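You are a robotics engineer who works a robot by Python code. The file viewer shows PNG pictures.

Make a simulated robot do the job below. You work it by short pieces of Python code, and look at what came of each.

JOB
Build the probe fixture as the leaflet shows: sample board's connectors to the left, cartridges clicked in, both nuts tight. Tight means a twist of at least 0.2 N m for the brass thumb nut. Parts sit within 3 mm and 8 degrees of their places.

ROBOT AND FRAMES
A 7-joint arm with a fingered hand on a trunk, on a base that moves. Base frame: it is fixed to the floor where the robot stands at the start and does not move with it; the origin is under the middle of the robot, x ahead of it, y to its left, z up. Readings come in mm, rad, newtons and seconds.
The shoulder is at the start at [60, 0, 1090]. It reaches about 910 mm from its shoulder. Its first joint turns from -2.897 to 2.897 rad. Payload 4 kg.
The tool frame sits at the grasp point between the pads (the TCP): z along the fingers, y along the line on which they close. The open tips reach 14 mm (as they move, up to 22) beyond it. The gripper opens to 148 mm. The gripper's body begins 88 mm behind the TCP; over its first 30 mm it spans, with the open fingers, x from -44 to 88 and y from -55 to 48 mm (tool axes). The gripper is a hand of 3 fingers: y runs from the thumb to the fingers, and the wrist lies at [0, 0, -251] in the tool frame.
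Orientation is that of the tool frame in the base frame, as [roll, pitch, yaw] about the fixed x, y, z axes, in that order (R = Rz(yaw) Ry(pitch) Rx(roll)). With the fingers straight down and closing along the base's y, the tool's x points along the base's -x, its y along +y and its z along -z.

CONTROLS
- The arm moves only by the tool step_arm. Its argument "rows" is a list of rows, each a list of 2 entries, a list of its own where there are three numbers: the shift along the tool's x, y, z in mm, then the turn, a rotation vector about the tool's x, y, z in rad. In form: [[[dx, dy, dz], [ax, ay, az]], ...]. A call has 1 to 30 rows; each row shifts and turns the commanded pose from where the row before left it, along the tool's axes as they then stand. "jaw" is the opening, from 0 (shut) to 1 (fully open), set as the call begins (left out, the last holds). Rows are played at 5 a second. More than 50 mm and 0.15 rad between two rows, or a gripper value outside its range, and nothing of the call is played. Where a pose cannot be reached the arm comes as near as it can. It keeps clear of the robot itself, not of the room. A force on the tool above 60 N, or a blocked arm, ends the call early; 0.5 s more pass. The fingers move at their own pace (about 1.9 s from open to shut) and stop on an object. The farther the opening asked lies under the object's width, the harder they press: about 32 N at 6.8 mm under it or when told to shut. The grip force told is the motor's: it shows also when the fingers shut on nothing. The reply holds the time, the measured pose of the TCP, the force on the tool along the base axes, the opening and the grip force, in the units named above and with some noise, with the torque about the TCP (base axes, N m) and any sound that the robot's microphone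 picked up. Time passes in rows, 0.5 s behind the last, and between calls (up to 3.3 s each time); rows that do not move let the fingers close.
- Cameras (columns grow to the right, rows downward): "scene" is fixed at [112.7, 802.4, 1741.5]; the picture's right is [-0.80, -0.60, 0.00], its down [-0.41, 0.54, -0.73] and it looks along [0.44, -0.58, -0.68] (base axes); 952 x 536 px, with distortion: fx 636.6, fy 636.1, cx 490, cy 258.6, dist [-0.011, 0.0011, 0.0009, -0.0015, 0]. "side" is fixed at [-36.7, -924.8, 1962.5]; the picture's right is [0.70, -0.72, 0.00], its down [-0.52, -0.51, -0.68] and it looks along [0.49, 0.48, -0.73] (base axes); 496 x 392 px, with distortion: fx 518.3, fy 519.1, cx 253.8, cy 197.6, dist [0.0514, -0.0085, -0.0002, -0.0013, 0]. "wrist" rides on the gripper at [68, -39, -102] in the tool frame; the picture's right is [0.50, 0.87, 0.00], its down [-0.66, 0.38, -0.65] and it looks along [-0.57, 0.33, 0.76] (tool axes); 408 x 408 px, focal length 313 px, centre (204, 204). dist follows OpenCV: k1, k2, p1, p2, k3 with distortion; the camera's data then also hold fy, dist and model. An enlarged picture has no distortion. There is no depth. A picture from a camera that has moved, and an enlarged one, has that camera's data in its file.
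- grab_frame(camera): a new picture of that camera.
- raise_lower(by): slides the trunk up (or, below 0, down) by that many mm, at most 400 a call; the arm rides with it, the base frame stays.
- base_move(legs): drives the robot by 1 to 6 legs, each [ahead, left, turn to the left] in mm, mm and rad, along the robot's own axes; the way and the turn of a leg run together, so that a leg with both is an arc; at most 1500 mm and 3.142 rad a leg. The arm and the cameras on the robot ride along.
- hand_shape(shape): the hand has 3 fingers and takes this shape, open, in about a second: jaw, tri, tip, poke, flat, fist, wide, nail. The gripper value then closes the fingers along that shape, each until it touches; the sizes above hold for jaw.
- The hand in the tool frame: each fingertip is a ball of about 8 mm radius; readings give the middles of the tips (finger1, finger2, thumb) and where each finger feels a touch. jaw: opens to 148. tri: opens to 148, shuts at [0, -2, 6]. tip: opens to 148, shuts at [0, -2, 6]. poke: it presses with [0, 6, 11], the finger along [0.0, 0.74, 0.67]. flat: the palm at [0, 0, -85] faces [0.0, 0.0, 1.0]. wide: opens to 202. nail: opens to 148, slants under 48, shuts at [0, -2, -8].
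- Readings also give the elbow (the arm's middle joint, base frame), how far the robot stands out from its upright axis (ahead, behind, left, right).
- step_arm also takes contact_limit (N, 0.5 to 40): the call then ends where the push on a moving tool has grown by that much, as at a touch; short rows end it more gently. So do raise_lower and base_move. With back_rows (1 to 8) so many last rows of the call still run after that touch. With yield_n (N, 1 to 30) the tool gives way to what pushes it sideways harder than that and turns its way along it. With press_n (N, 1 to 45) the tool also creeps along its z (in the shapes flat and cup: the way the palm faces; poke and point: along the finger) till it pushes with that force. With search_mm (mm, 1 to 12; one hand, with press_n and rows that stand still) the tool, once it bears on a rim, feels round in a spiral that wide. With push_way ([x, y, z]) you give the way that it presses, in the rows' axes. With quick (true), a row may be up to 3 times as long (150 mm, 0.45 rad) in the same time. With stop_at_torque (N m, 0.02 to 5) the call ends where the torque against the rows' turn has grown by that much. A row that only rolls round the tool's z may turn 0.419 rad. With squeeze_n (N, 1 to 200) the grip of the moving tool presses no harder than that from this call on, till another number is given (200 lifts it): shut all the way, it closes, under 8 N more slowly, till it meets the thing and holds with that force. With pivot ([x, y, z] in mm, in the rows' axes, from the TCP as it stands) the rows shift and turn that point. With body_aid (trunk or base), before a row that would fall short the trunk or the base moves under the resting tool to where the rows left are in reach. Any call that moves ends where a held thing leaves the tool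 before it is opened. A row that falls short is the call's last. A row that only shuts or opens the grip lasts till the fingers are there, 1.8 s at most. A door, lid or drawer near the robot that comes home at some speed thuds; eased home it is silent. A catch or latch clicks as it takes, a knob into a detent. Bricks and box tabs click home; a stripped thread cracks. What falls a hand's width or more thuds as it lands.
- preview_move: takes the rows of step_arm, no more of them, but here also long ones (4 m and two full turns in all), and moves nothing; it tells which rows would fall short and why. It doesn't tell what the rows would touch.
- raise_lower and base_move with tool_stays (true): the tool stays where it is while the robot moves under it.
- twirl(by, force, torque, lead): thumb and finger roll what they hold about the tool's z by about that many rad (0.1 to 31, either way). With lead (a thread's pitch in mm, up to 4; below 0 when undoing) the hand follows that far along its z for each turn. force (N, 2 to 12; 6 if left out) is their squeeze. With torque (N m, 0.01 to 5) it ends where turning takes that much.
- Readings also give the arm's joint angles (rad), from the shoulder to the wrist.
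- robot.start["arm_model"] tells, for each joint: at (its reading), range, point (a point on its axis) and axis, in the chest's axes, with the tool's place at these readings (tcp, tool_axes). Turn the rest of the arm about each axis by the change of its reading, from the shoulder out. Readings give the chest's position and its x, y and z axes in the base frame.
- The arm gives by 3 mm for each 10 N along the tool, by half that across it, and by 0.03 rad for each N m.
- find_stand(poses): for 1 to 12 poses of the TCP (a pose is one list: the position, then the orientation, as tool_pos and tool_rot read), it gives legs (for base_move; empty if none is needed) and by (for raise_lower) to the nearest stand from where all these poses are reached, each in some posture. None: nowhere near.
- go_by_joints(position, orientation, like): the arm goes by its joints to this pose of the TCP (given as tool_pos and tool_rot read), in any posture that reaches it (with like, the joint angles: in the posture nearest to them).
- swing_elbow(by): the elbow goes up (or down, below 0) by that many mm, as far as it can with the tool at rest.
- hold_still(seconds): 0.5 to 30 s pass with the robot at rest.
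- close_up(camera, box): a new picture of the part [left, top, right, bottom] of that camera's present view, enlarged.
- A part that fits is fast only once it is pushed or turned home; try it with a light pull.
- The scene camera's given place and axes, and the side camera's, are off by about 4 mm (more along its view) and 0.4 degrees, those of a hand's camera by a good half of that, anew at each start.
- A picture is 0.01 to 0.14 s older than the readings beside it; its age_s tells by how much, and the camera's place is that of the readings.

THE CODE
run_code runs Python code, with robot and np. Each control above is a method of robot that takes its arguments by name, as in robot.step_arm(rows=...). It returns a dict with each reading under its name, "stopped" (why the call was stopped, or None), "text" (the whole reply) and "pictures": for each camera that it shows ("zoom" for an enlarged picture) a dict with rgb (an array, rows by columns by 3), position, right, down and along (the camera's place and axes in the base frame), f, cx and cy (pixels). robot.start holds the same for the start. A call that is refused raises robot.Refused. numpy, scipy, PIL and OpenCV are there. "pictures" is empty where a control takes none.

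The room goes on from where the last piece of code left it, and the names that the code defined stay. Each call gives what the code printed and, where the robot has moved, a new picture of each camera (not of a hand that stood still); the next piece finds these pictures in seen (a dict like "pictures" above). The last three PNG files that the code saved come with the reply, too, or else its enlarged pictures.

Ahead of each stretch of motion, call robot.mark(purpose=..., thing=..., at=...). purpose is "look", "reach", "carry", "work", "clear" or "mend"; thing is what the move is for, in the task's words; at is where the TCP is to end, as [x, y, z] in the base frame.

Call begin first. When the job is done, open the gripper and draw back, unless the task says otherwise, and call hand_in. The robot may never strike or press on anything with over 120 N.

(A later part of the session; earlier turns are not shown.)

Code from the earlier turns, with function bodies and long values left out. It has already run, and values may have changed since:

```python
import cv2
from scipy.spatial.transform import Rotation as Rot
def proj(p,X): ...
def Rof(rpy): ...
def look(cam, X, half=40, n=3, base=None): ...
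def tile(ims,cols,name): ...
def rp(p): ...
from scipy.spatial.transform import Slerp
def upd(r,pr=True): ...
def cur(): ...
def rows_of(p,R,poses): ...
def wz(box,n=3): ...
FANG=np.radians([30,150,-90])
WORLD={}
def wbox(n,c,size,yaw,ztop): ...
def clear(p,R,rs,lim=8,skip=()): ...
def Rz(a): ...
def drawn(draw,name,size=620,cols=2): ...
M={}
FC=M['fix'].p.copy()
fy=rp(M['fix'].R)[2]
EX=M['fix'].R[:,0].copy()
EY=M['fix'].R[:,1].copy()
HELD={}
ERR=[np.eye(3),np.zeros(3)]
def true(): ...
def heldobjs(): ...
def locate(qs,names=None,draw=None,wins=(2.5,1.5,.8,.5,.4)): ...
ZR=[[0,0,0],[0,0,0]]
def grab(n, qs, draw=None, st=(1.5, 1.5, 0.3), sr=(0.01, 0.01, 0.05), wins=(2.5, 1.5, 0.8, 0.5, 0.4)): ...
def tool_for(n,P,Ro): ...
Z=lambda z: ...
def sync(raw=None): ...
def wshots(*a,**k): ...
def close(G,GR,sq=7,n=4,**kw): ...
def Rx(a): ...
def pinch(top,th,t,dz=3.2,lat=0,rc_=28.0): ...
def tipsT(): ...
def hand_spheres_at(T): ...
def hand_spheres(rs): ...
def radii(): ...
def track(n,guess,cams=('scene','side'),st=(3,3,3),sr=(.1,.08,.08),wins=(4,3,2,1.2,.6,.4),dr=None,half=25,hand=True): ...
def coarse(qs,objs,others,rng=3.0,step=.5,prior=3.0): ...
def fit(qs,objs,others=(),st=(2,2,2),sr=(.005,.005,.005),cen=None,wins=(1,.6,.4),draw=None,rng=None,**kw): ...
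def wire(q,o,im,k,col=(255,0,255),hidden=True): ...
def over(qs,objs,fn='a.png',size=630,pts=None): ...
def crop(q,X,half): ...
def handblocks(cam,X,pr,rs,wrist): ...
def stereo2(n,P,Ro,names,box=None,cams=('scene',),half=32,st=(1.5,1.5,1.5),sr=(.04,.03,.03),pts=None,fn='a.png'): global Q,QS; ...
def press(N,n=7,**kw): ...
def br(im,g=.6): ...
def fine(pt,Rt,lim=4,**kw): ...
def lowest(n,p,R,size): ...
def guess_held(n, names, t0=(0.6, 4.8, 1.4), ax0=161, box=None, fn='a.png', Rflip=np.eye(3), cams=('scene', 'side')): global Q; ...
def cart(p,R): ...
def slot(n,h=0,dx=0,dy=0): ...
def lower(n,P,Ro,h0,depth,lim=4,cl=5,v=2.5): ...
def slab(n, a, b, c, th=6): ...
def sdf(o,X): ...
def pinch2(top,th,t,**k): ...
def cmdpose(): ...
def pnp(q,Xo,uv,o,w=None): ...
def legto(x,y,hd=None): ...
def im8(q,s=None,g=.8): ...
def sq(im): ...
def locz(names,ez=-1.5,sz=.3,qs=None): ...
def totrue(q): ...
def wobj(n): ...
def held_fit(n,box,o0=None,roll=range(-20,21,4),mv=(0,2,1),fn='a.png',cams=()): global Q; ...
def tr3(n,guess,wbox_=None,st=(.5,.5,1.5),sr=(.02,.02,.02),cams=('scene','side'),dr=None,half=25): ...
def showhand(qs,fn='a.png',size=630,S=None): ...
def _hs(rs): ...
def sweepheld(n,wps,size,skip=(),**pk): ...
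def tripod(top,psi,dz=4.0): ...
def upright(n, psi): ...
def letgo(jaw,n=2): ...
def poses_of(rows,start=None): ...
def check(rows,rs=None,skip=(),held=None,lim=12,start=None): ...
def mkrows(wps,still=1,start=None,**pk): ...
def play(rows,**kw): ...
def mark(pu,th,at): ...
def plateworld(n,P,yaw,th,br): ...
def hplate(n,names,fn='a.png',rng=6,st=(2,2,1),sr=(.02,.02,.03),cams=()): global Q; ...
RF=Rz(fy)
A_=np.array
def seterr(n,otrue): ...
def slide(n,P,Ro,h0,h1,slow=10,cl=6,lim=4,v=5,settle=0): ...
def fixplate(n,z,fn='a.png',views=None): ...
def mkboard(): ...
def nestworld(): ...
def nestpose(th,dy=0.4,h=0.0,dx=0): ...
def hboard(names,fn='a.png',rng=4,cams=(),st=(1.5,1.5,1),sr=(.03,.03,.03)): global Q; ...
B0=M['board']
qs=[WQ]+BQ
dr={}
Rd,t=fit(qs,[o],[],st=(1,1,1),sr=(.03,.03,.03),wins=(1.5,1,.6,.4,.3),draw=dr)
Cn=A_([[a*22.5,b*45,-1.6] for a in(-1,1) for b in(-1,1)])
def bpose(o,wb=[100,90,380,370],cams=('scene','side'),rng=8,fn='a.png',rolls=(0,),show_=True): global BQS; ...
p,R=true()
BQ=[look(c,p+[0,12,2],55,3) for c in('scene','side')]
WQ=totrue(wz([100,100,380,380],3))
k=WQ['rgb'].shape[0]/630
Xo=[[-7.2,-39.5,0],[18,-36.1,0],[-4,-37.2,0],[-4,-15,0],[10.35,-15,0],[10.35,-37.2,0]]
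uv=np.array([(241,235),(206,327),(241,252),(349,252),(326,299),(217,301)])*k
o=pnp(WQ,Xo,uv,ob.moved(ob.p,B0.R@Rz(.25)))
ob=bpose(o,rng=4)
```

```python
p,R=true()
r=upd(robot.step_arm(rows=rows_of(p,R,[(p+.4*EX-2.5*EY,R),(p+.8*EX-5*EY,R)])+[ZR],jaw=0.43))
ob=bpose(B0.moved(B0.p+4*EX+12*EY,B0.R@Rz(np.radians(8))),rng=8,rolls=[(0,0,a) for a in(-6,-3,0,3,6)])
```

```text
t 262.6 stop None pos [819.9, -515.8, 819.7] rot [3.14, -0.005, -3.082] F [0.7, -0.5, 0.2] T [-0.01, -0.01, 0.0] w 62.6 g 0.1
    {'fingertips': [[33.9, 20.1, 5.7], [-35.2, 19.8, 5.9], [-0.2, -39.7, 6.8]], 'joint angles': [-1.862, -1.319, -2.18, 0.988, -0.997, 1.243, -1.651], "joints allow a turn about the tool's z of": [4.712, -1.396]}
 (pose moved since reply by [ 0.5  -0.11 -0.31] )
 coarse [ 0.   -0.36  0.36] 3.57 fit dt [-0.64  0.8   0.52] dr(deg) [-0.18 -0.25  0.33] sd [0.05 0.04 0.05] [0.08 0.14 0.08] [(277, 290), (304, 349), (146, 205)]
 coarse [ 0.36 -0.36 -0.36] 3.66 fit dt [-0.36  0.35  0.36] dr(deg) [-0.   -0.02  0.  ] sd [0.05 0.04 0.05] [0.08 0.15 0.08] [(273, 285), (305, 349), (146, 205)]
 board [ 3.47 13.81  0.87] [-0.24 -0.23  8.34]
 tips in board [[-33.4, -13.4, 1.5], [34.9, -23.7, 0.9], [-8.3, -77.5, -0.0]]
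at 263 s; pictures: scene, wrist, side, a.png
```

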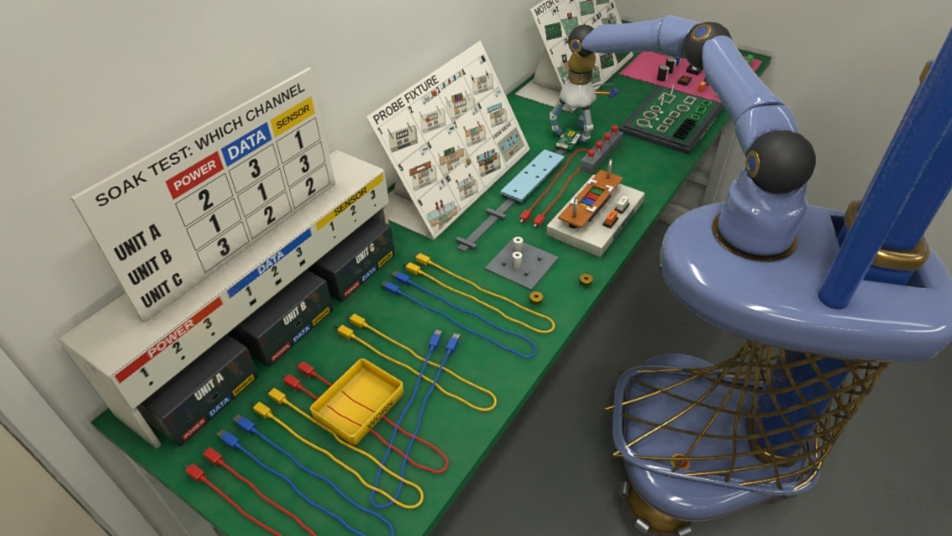

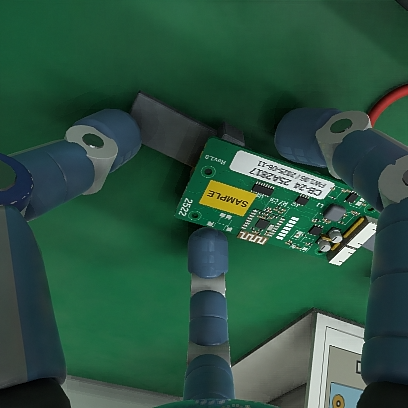

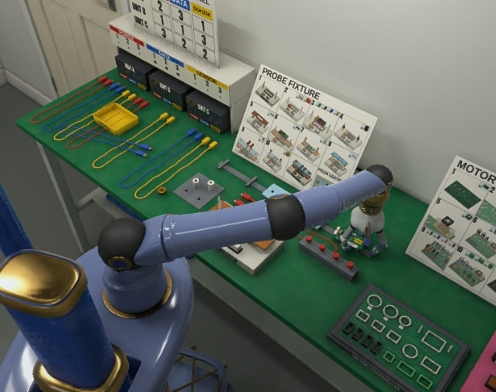

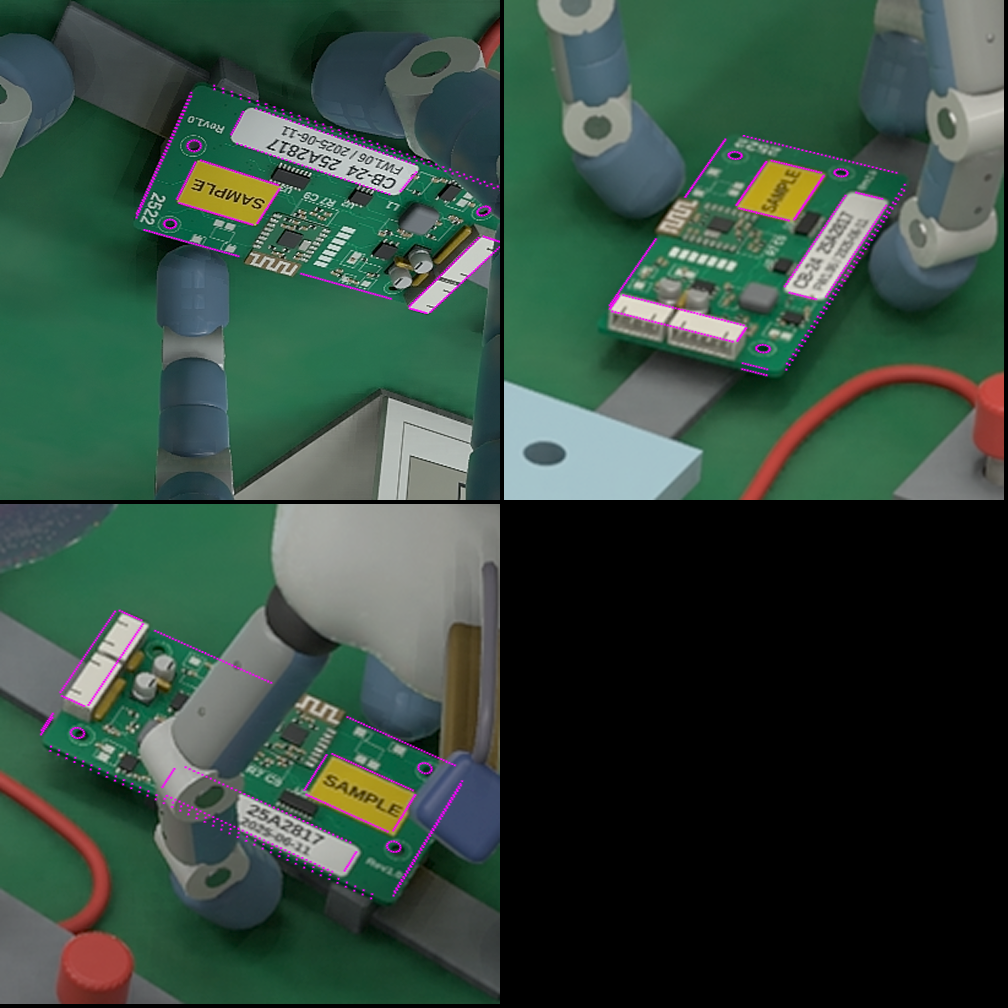

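```python
qs=BQS[1:]
Rd,t=fit(qs,[ob],[],st=(1,1,1),sr=(.004,.004,.01),wins=(1.5,1,.6,.4,.3)); o=ob.moved(Rd@ob.p+t,Rd@ob.R); print((o.p-B0.p)@RF,np.degrees(rp(RF.T@o.R)))
M['board']=o.moved(o.p,Rz(rp(o.R)[2])); wbox('board',o.p,[45,90,1.6],rp(o.R)[2],o.p[2])
Q=wshots(([0,0,204,204],[204,0,408,204],[0,204,204,408],[204,204,408,408],[170,120,330,280])); locate(Q,['board','bp'],wins=(1,.6,.4)); print(true()[0]-cur()[0])
p,R=true(); T=p+tipsT()@R.T; print(((T-M['board'].p)@M['board'].R).round(1))
def profile(q,k,half=20,res=.065):
    p,R=true(); c=p+R@tipsT()[k]; er=R@np.array([np.cos(FANG[k]),np.sin(FANG[k]),0]); up=-R[:,2]
    n=int(2*half/res); a=(np.arange(n)+.5)*res-half; Uu,V=np.meshgrid(a,a)
    X=c+(Uu.ravel()[:,None]+6)*er+(-V.ravel()[:,None]+3)*up; uv=proj(q,X).astype('float32')-.5
    im=cv2.remap(np.asarray(q['rgb']).astype('float32'),uv[:,0].reshape(n,n),uv[:,1].reshape(n,n),cv2.INTER_CUBIC); im=(255*(np.clip(im,0,255)/255)**.7).astype('uint8').copy()
    c0=(int((half-6)/res),int((half+3)/res)); cv2.circle(im,c0,int(8/res),(255,0,255),1); cv2.line(im,(0,c0[1]),(n,c0[1]),(255,0,255),1); cv2.line(im,(c0[0],0),(c0[0],n),(255,0,255),1)
    for g in range(-12,13,2): cv2.line(im,(c0[0]-int(10/res),c0[1]+int(g/res)),(c0[0]-int(9/res),c0[1]+int(g/res)),(255,255,255),1)
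    v=(q['position']-c); v/=np.linalg.norm(v); print(k,'view: radial',round(v@er,2),'up',round(v@up,2)); return im
tile([profile(look('scene',T[1],20,4),1),profile(look('side',T[2],20,4),2),profile(look('side',T[0],20,4),0),profile(look('scene',T[0],20,4),0)],2,'a.png')
```

```text
coarse [ 0.71 -1.07 -0.71] 4.02 fit dt [-0.23  0.   -0.08] dr(deg) [-0.05  0.18 -0.28] sd [0.06 0.06 0.07] [0.09 0.15 0.09] [(314, 349), (189, 203)]
[ 3.89 12.71  0.08] [-0.25 -0.04  8.06]
 coarse [-0.    0.54 -0.  ] 4.07 fit dt [-0.39 -0.41  0.79] dr(deg) [-0.23  0.07  0.12] sd [0.09 0.06 0.17] [0.1  0.11 0.07] [(37, 37), (129, 129), (28, 28), (68, 68), (258, 260)]
 true [ 820.79 -516.04  818.6 ] tilt(deg) [-0.17  0.32] yaw 3.34
[ 0.39 -0.13 -0.79]
[[-33.2 -13.1   0.9]
 [ 35.1 -23.4   0.5]
 [ -8.1 -77.2  -0.7]]
1 view: radial 0.05 up 0.52
2 view: radial 0.21 up 0.78
0 view: radial 0.37 up 0.78
0 view: radial 0.69 up 0.53
at 263 s; pictures: a.png
```

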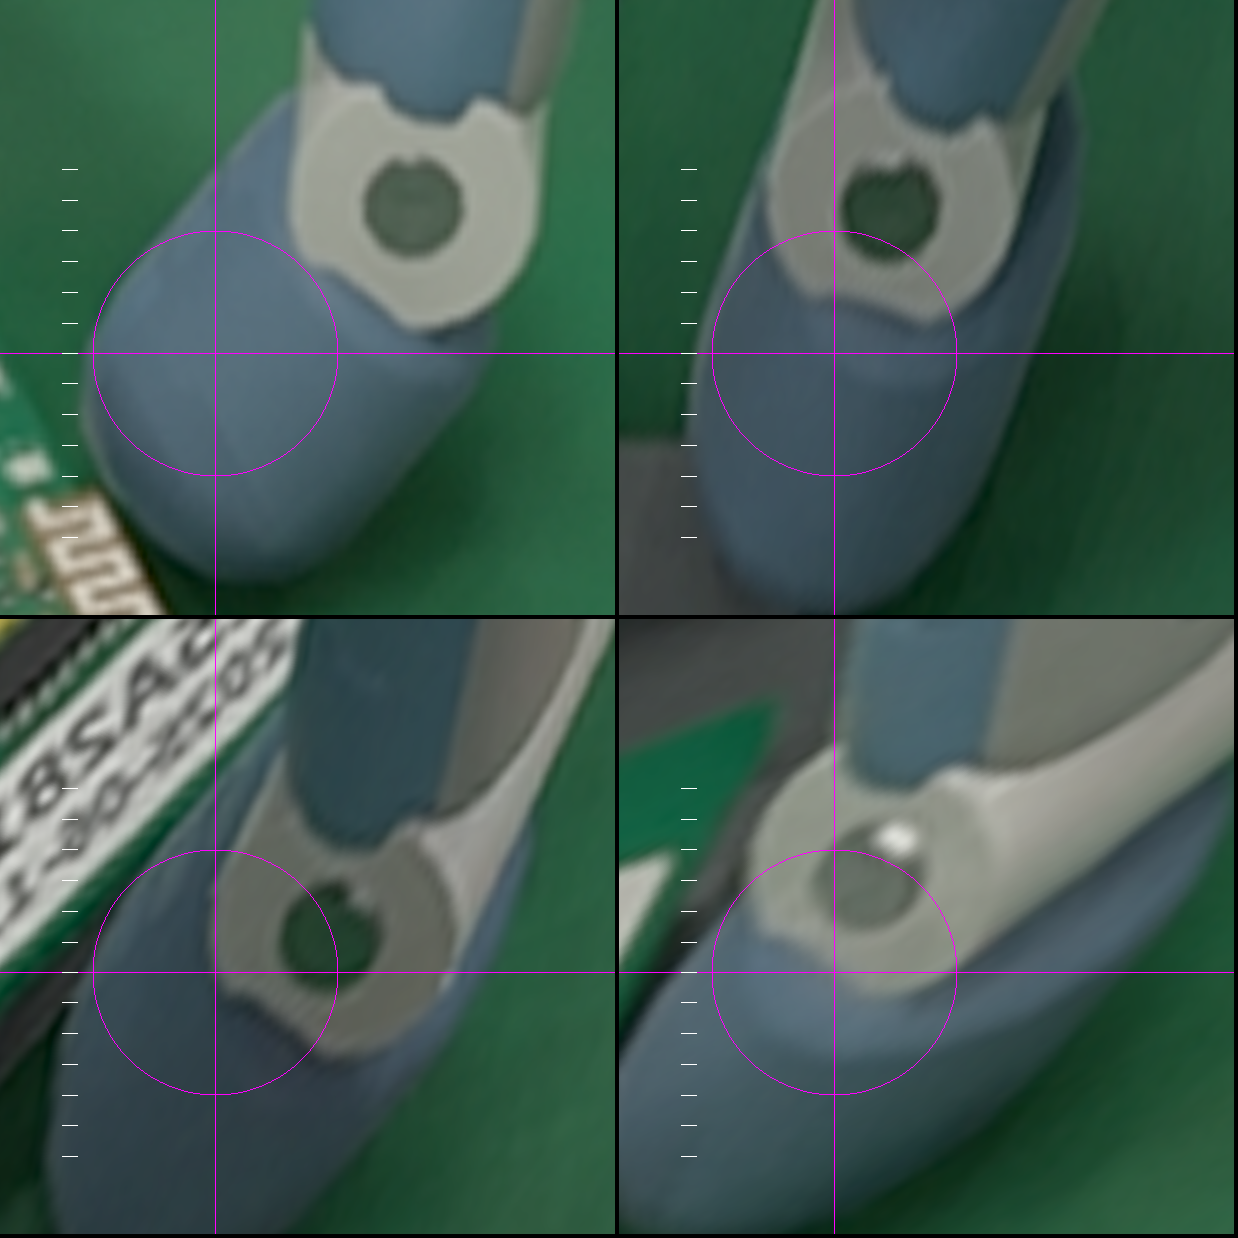

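```python
B=M['board']; thb=np.degrees(rp(B.R)[2])
G,GR=pinch(B.p,thb,20,dz=0.0,lat=1.5,rc_=34.5)
p,R=true(); Rm=Slerp([0,1],Rot.from_matrix([R,GR]))
wps=[((p+G)/2+Z(5),Rm(.6).as_matrix()),(G+Z(1),GR),(G,GR)]
rows=mkrows(wps,v0=8,acc=8,v1=2,vmax=24,blend=15); ok,c=check(rows); print(((G+tipsT()@GR.T-B.p)@B.R).round(1))
if ok and c>-2.5:
    mark('reach','sample board',G); r=play(rows,jaw=0.41) if False else play(rows)
    Q=wshots(([0,0,204,204],[204,0,408,204],[0,204,204,408],[204,204,408,408],[120,90,300,270])); dr={}; locate(Q,['board','bp'],wins=(1.5,1,.6,.4),draw=dr); print(true()[0]-cur()[0],G-true()[0]); drawn(dr,'a.png',420,3)
    p,R=true(); print(((p+tipsT()@R.T-B.p)@B.R).round(1))
```

```text
7 rows; hand {'table': (0.1, 'f2'), 'board': (3.4, 'f1'), 'strip': (2.5, 'th'), 'supb1': (9.8, 'f1')} held {} 
[[-33.9   4.1  -1.2]
 [ 35.2   3.8  -1.2]
 [  0.2 -52.5  18.3]]
t 264.4 stop None pos [817.5, -488.8, 823.6] rot [-2.788, 0.001, -2.937] F [-0.6, 0.4, 0.0] T [0.0, -0.02, 0.01] w 62.8 g 0.0
    {'fingertips': [[33.9, 20.1, 5.7], [-35.2, 19.8, 5.9], [-0.2, -39.7, 6.8]], 'joint angles': [-1.936, -1.154, -2.295, 1.368, -1.319, 1.091, -1.312], "joints allow a turn about the tool's z of": [4.363, -1.571]}
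 (pose moved since reply by [ 0.56 -1.13  0.85] )
 coarse [-0.   -0.54  0.54] 3.67 fit dt [-0.22  0.13  0.08] dr(deg) [-0.08 -0.    0.04] sd [0.04 0.03 0.08] [0.07 0.1  0.04] [(133, 149), (121, 121), (1, 1), (119, 120), (270, 291)]
 true [ 818.28 -489.53  823.84] tilt(deg) [  4.05 -19.65] yaw 11.7
[ 0.22  0.41 -0.62] [-0.08 -1.4  -0.51]
[[-33.6   5.4  -0.7]
 [ 35.5   5.1  -0.7]
 [  0.6 -51.1  18.8]]
at 264 s; pictures: scene, wrist, side, a.png
```

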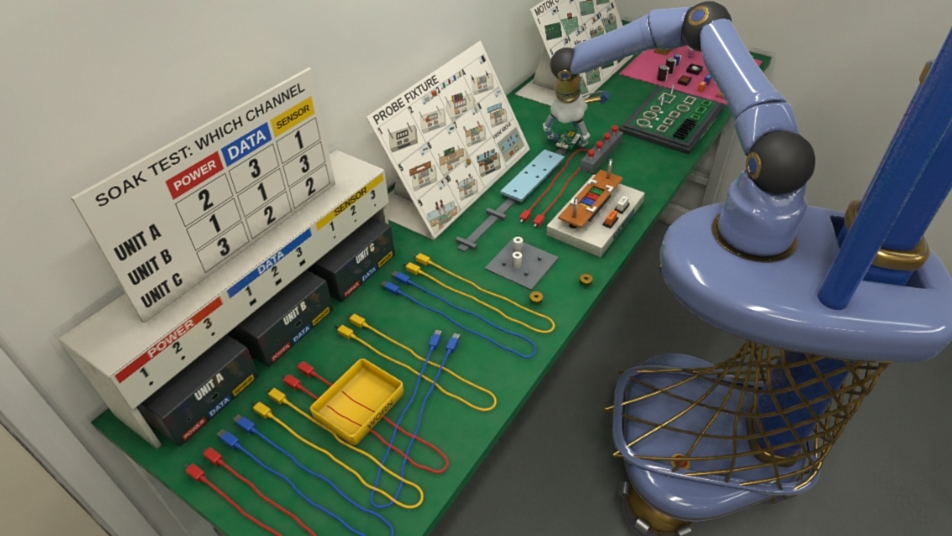

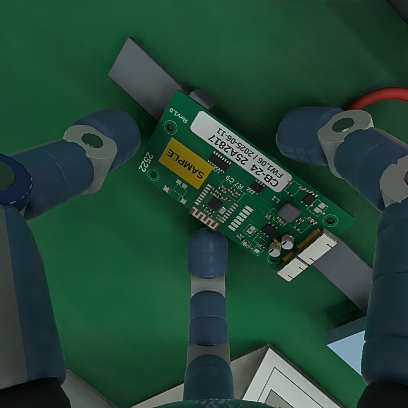

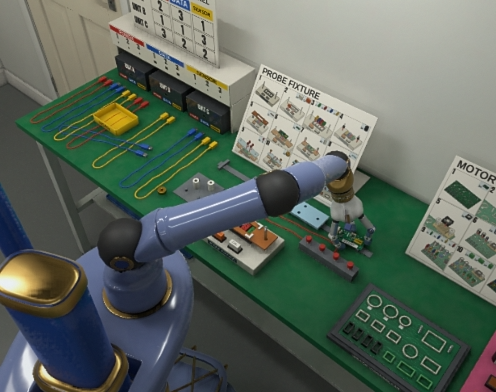

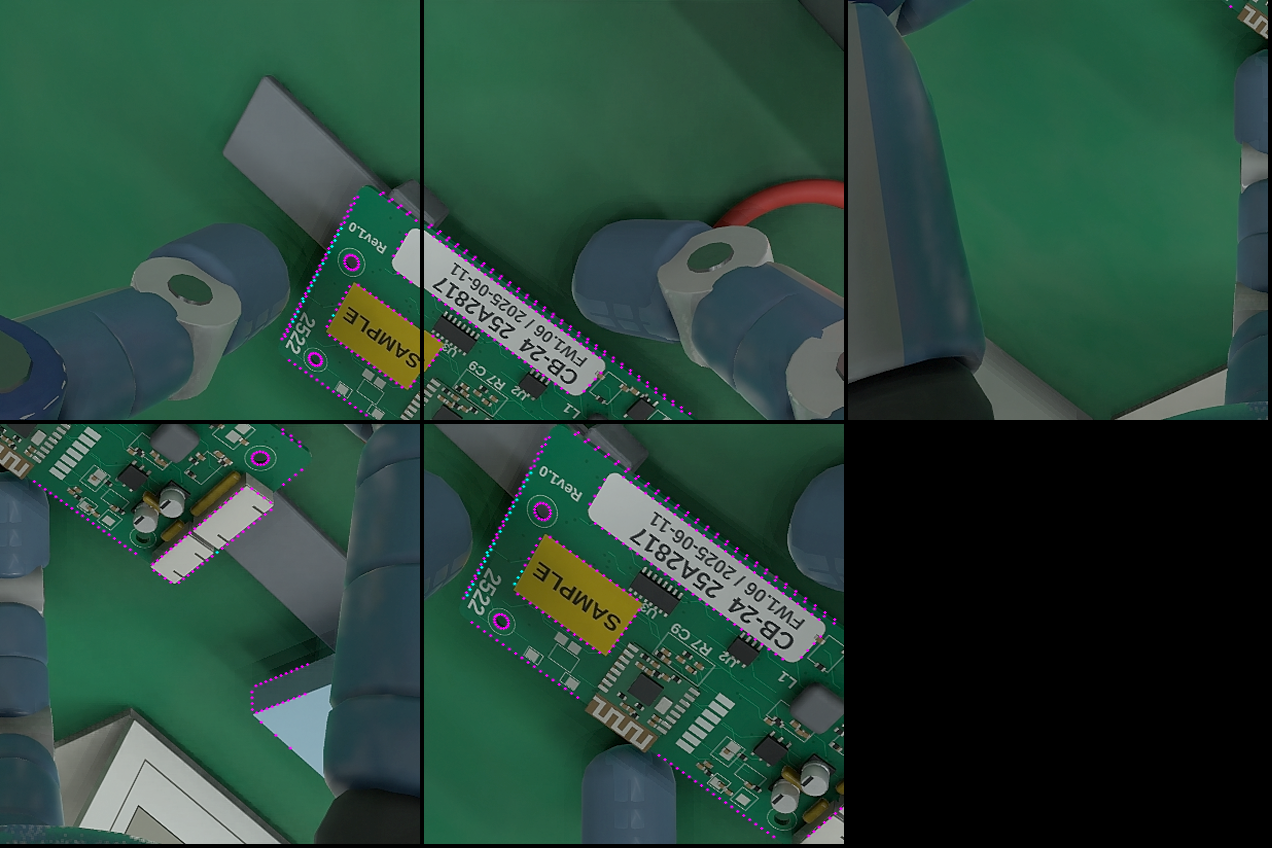

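```python
p,R=true(); r=upd(robot.step_arm(rows=rows_of(p,R,[(p+B.R@[-.5,-.8,0],R)])+[ZR],jaw=0.325,squeeze_n=2))
ob=bpose(B,wb=[110,70,370,330],rng=2)
```

```text
t 265.7 stop None pos [818.5, -491.2, 822.4] rot [-2.79, 0.001, -2.937] F [-0.3, 1.4, 0.7] T [0.01, -0.04, 0.01] w 49.9 g 0.1
    {'fingertips': [[28.7, 15.9, 5.8], [-29.7, 15.8, 5.8], [-0.4, -32.0, 6.3]], 'touch': [[22.3, 15.6, 6.0], [-23.1, 16.0, 5.6], None], 'joint angles': [-1.934, -1.155, -2.295, 1.365, -1.319, 1.091, -1.316], "joints allow a turn about the tool's z of": [4.363, -1.571]}
 (pose moved since reply by [ 0.14 -0.15  1.72] )
 coarse [ 0.   -0.36  0.  ] 3.73 fit dt [ 0.3   0.04 -0.2 ] dr(deg) [-0.28  0.68 -0.22] sd [0.05 0.04 0.06] [0.1  0.18 0.08] [(282, 301), (242, 273), (180, 184)]
 coarse [0. 0. 0.] 3.78 fit dt [ 0.03 -0.01 -0.03] dr(deg) [ 0.01  0.14 -0.17] sd [0.05 0.04 0.06] [0.1  0.18 0.07] [(291, 309), (238, 274), (181, 185)]
 board [ 4.74 10.32 -0.15] [-0.1   0.86  7.67]
 tips in board [[-28.6, 2.2, 0.1], [29.8, 2.6, 1.1], [0.6, -42.7, 16.5]]
at 266 s; pictures: scene, wrist, side, a.png
```

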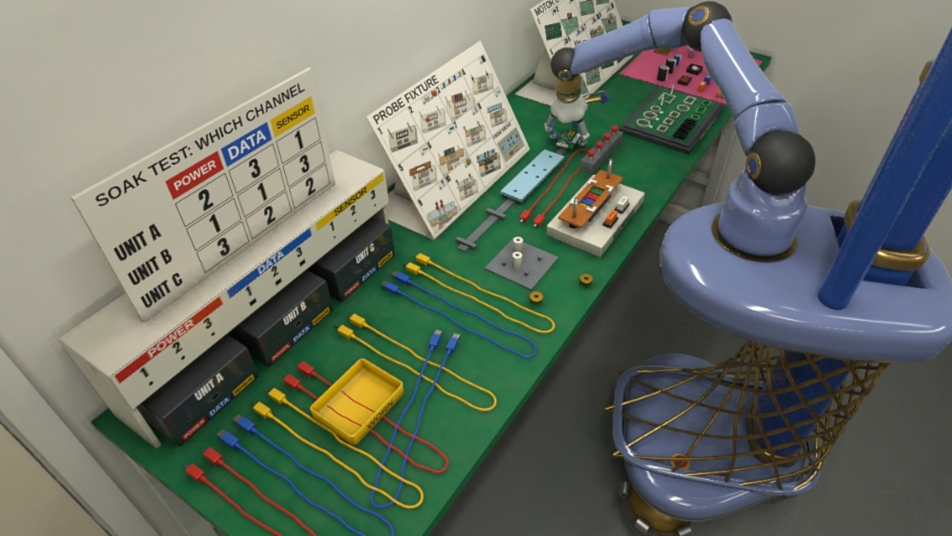

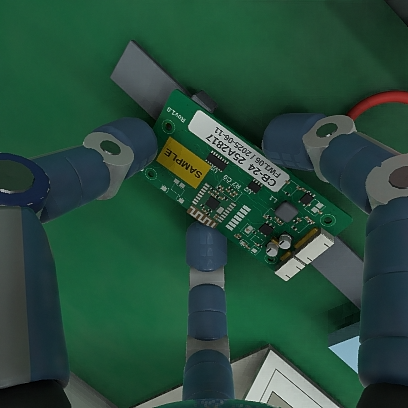

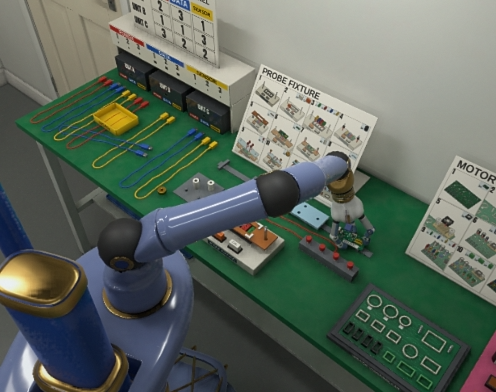

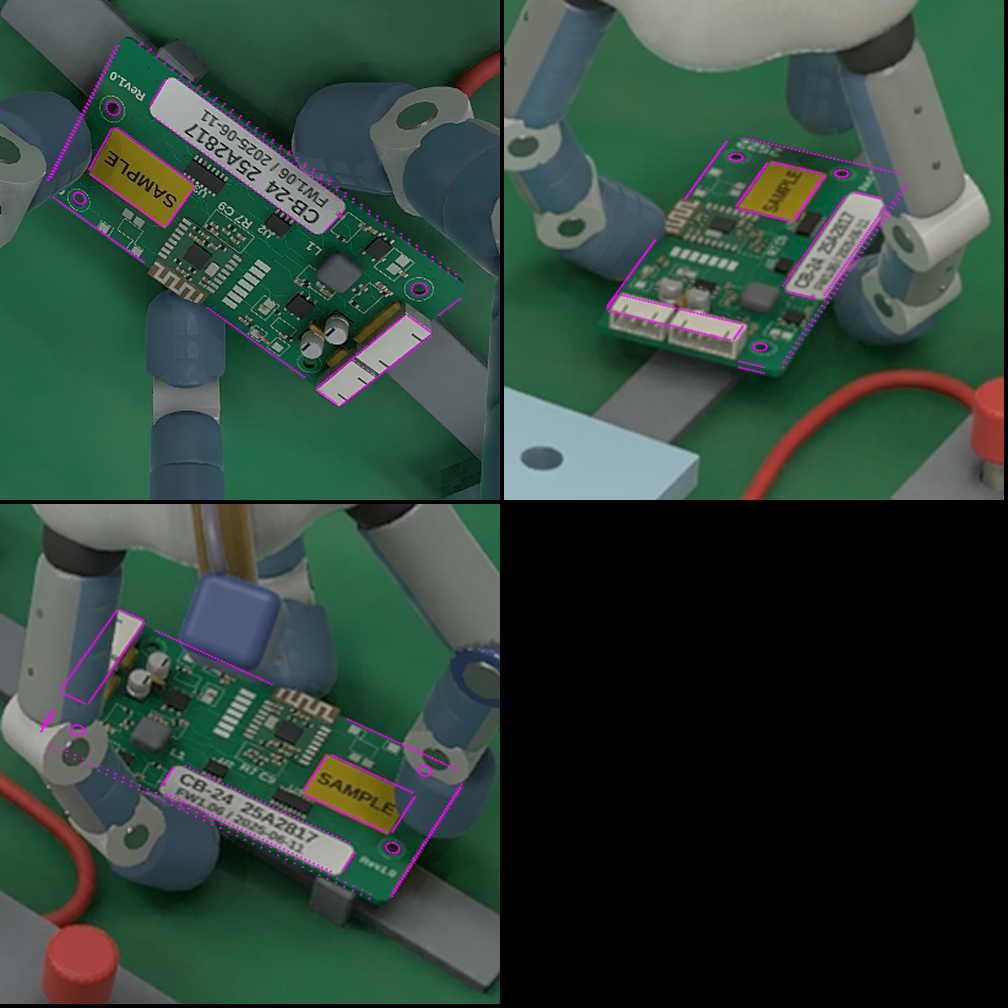

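```python
r=upd(robot.step_arm(rows=[ZR]*2,jaw=0.275,squeeze_n=2))
ob=bpose(ob,wb=[110,70,370,330],rng=4,rolls=[(a,0,0) for a in(-4,-2,0,2,4)])
```

```text
t 271.3 stop None pos [818.5, -491.2, 822.4] rot [-2.79, 0.001, -2.937] F [0.7, 1.0, -0.4] T [-0.02, -0.01, 0.01] w 47.6 g 2.2
    {'mean force': [-0.07, -0.01, -0.1], 'fingertips': [[28.7, 15.9, 5.8], [-29.8, 14.9, 6.2], [-0.1, -29.8, 5.9]], 'touch': [[23.0, 15.5, 6.1], [-22.0, 15.5, 6.3], None], 'joint angles': [-1.934, -1.155, -2.295, 1.365, -1.319, 1.091, -1.316], "joints allow a turn about the tool's z of": [4.363, -1.571]}
 (pose moved since reply by [ 0.14 -0.15  1.72] )
 coarse [0.36 0.   0.  ] 3.67 fit dt [ 0.25  0.03 -0.24] dr(deg) [0.59 0.14 0.11] sd [0.05 0.04 0.06] [0.1  0.18 0.08] [(265, 282), (231, 271), (176, 178)]
 coarse [0. 0. 0.] 3.76 fit dt [ 0.01 -0.   -0.  ] dr(deg) [-0.01  0.03 -0.03] sd [0.05 0.04 0.06] [0.1  0.18 0.08] [(268, 285), (230, 272), (177, 180)]
 board [4.64 9.68 0.27] [-1.5   0.92  7.76]
 tips in board [[-28.4, 2.9, -0.3], [30.1, 2.2, 0.7], [0.4, -40.3, 14.7]]
at 273 s; pictures: scene, wrist, side, a.png
```

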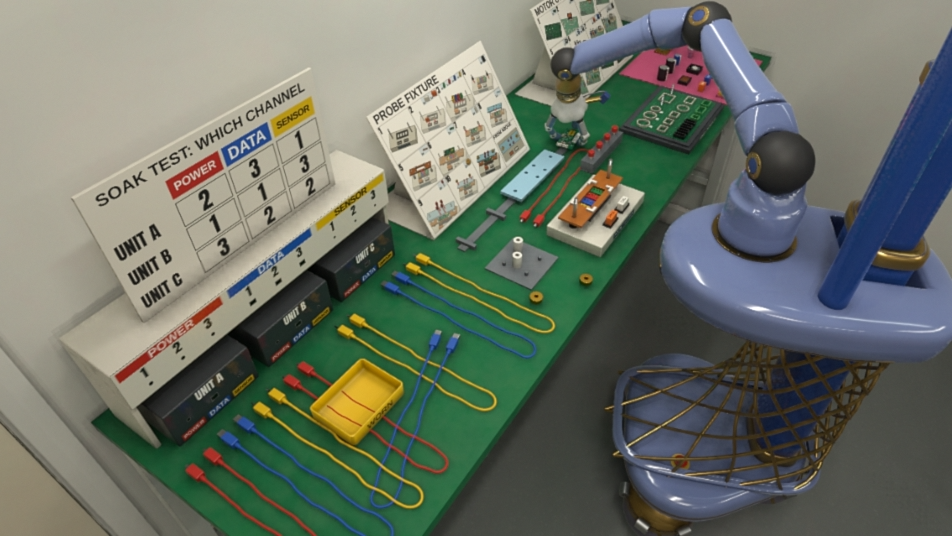

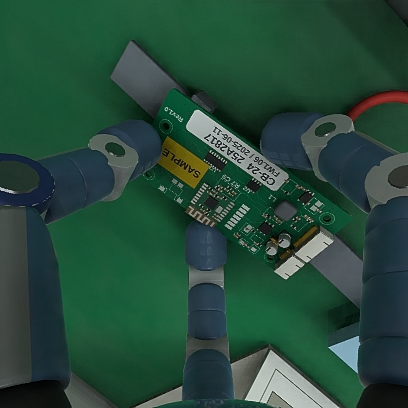

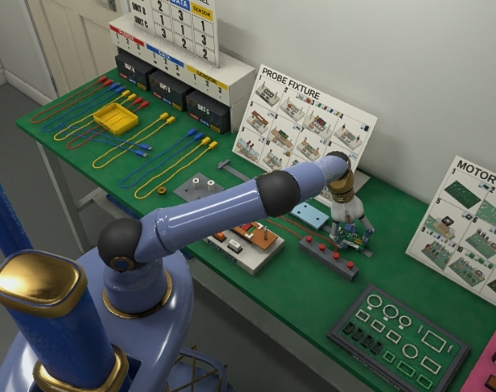

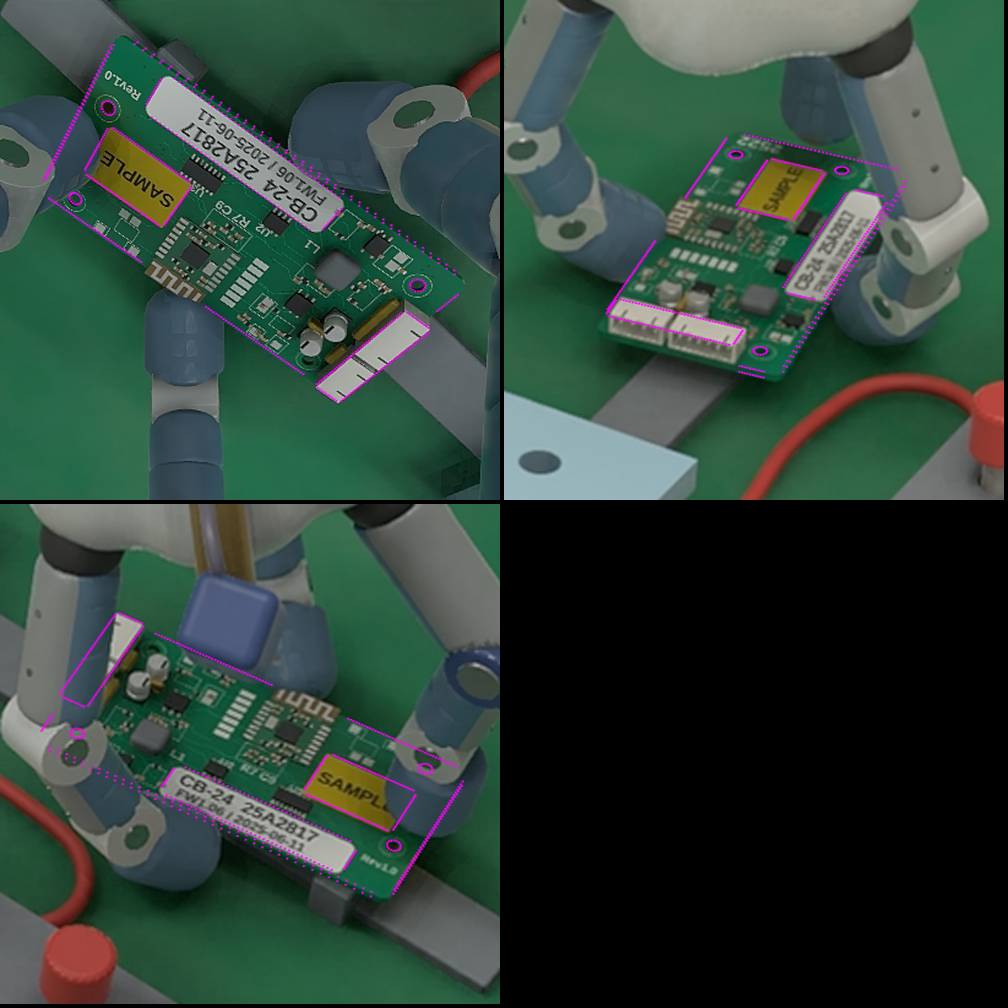

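```python
del WORLD['board']
def sethold(n,otrue):
    p,R=true(); HELD[n]=(R.T@(otrue.p-p),R.T@otrue.R)
def heldtrue(n):
    o=heldobjs()[n]; return o.moved(ERR[0]@o.p+ERR[1],ERR[0]@o.R)
sethold('board',ob); print(HELD['board'][0],np.degrees(rp(HELD['board'][1])))
mark('carry','sample board',tool_for('board',*nestpose(11))[0])
p,R=true(); r=upd(robot.step_arm(rows=rows_of(p,R,[(p+Z(2),R),(p+Z(5),R),(p+Z(8),R)])))
sync(); ob=bpose(heldtrue('board'),wb=[110,70,370,330],rng=4,rolls=[(a,0,0) for a in range(-20,21,4)])
sethold('board',ob); print(HELD['board'][0],np.degrees(rp(HELD['board'][1])))
```

```text
[ 0.34 13.07  6.99] [-161.45   -1.08  179.97]
t 274.5 stop None pos [818.2, -492.2, 831.9] rot [-2.79, -0.001, -2.937] F [-0.2, -0.6, 0.7] T [-0.01, 0.01, 0.01] w 47.6 g 2.1
    {'fingertips': [[28.7, 15.9, 5.8], [-29.8, 14.9, 6.2], [-0.1, -29.8, 5.9]], 'touch': [[23.5, 15.8, 5.9], [-22.5, 14.8, 5.8], None], 'joint angles': [-1.929, -1.141, -2.286, 1.367, -1.311, 1.103, -1.325], "joints allow a turn about the tool's z of": [4.363, -1.571]}
 (pose moved since reply by [ 0.05 -0.69  0.93] )
 coarse [-0.36  0.    0.36] 3.19 fit dt [-0.01 -0.17  0.13] dr(deg) [-0.53 -0.74  0.02] sd [0.05 0.06 0.07] [0.11 0.16 0.08] [(216, 287), (265, 274), (154, 168)]
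 coarse [0. 0. 0.] 3.37 fit dt [ 0.02 -0.04 -0.  ] dr(deg) [-0.04 -0.04 -0.03] sd [0.05 0.06 0.07] [0.1  0.16 0.08] [(214, 287), (263, 273), (155, 169)]
 board [3.91 9.96 9.46] [-6.23  0.24  7.82]
 tips in board [[-28.4, 1.1, -0.4], [30.1, 0.4, -0.1], [0.6, -43.1, 10.6]]
[ 0.32 14.62  5.92] [-166.16   -0.46 -179.79]
at 277 s; pictures: scene, wrist, side, a.png
```

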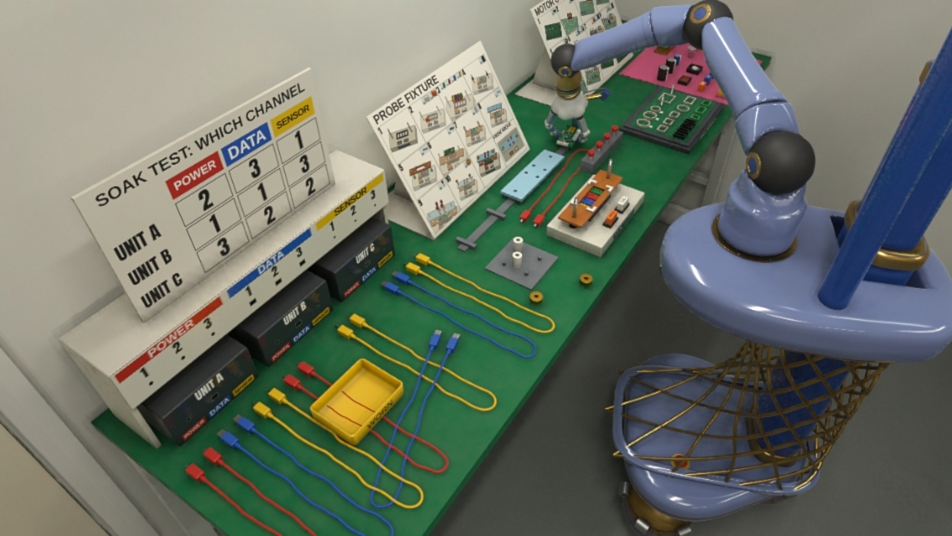

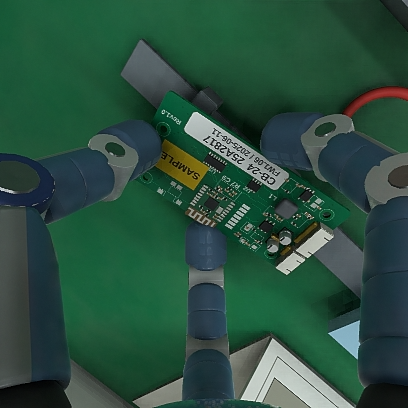

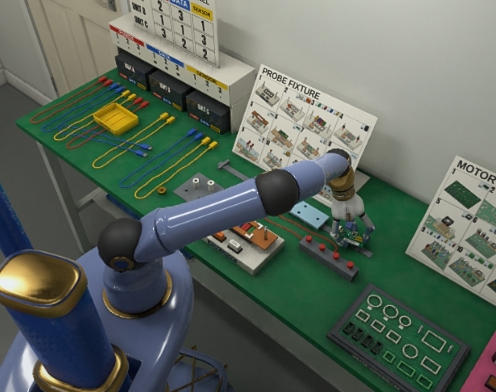

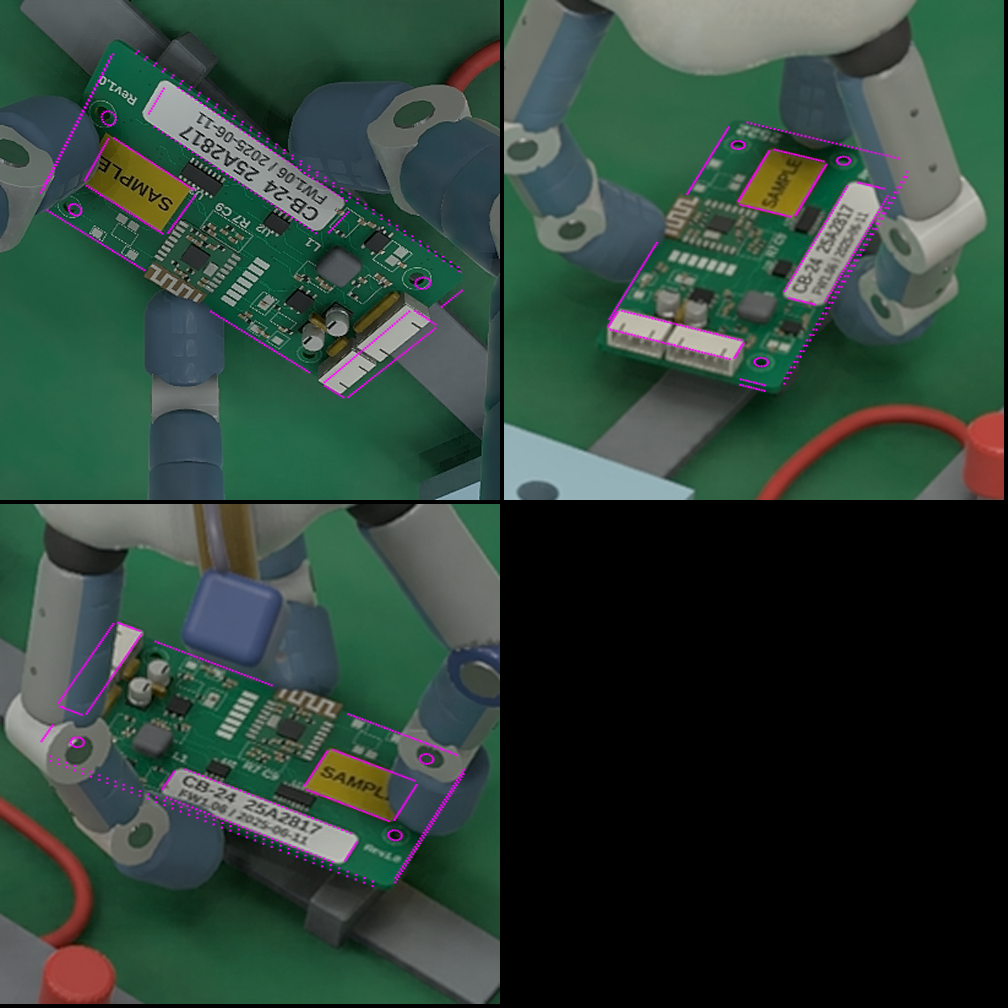

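```python
def wheld(n,boxes,rng=3,fn=None,sr=(.03,.03,.03)):
    global QW
    QW=wshots(boxes); pc,Rc_=cur(); o=heldobjs()[n]
    d,s=coarse(QW,[o],[],rng,rng/7,3); HELD[n]=(Rc_.T@(o.p+d-pc),Rc_.T@o.R); dr={}
    grab(n,QW,None,st=(1,1,1),sr=sr,wins=(1.5,1,.6,.4)); grab(n,QW,dr,st=(.5,.5,.5),sr=sr,wins=(.6,.4,.3))
    if fn: drawn(dr,fn,500,2)
    t,Rr=HELD[n]; print(' tips in part frame',((tipsT()-t)@Rr).round(1).tolist())
BW=([130,80,270,220],[210,150,350,290])
wheld('board',BW,fn='a.png')
o=tr3('board',(ob.p,ob.R),None,st=(1,1,1),sr=(.02,.02,.02),half=45); seterr('board',o); print(true()[0]-cur()[0])
for th in(10,12,13):
    pt,Rt=tool_for('board',*nestpose(th)); print(th,(pt-FC)@RF,np.degrees(rp(RF.T@Rt)),clear(pt,Rt,tipsT(),12),((pt+tipsT()@Rt.T-M['op'].p)@RF).round(1).tolist())
p,R=true(); pt,Rt=tool_for('board',*nestpose(12,dy=-1,h=9))
wps=[(p+Z(45),R),(p+[-25,35,95],R),(pt+[70,-25,60],Rt),(pt+[0,0,42],Rt),(pt,Rt)]
rows=mkrows(wps,v0=5,acc=5,v1=3,vmax=30,blend=40); ok,c=check(rows,held=('board',[45,90,2]))
```

```text
coarse [0. 0. 0.] 3.89 fit dt [-0.06  0.09 -0.01] dr(deg) [-0.32 -0.23 -0.05] sd [0.06 0.03 0.1 ] [0.18 0.15 0.1 ] [(178, 178), (114, 116)]
 held board [ 0.29 13.06  6.5 ] [-166.52   -0.33 -179.68] world [ 816.18 -482.63  821.53] [-6.59  0.07 11.35]
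 coarse [0. 0. 0.] 3.87 fit dt [-0.   -0.    0.03] dr(deg) [ 0.07 -0.05  0.04] sd [0.06 0.03 0.1 ] [0.19 0.14 0.1 ] [(178, 178), (112, 114)]
 held board [ 0.29 13.05  6.48] [-166.46   -0.25 -179.7 ] world [ 816.17 -482.63  821.56] [-6.53  0.01 11.4 ]
 tips in part frame [[-28.4, 2.8, -0.1], [30.1, 2.1, -0.1], [0.6, -41.5, 10.6]]
 coarse [0.   0.   0.36] 3.87 fit dt [ 0.15 -0.11 -0.36] dr(deg) [-0.07 -0.15 -0.02] sd [0.07 0.08 0.08] [0.12 0.22 0.11] [(256, 271), (156, 169)]
  board [ 0.15 -0.12 -0.01] [-0.08 -0.15 -0.02]
[ 0.03  1.77 -0.58]
10 [ 0.96 -8.56 45.75] [-156.46    0.11 -179.61] {'blu': (8.7, 'f1'), 'red': (10.1, 'f1'), 'op': (-2.2, 'f1')} [[-28.4, 4.1, 8.8], [30.1, 3.4, 9.0], [0.6, -37.7, 27.0]]
12 [ 0.96 -7.82 47.6 ] [-154.46    0.09 -179.61] {'blu': (9.8, 'f1'), 'red': (11.2, 'f1'), 'op': (-0.8, 'f1')} [[-28.4, 4.4, 10.3], [30.1, 3.7, 10.4], [0.6, -36.7, 29.9]]
13 [ 0.96 -7.42 48.51] [-153.46    0.09 -179.61] {'blu': (10.3, 'f1'), 'red': (11.7, 'f1'), 'op': (-0.2, 'f1')} [[-28.4, 4.6, 11.0], [30.1, 3.9, 11.1], [0.6, -36.2, 31.3]]
21 rows; hand {'op': (8.0, 'f1')} held {'supb1': 11.6, 'op': 8.6, 'op_2': 3.8, 'op_3': 4.2, 'op_6': 3.8, 'op_7': 4.2}
at 284 s; pictures: scene, wrist, side, a.png
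```

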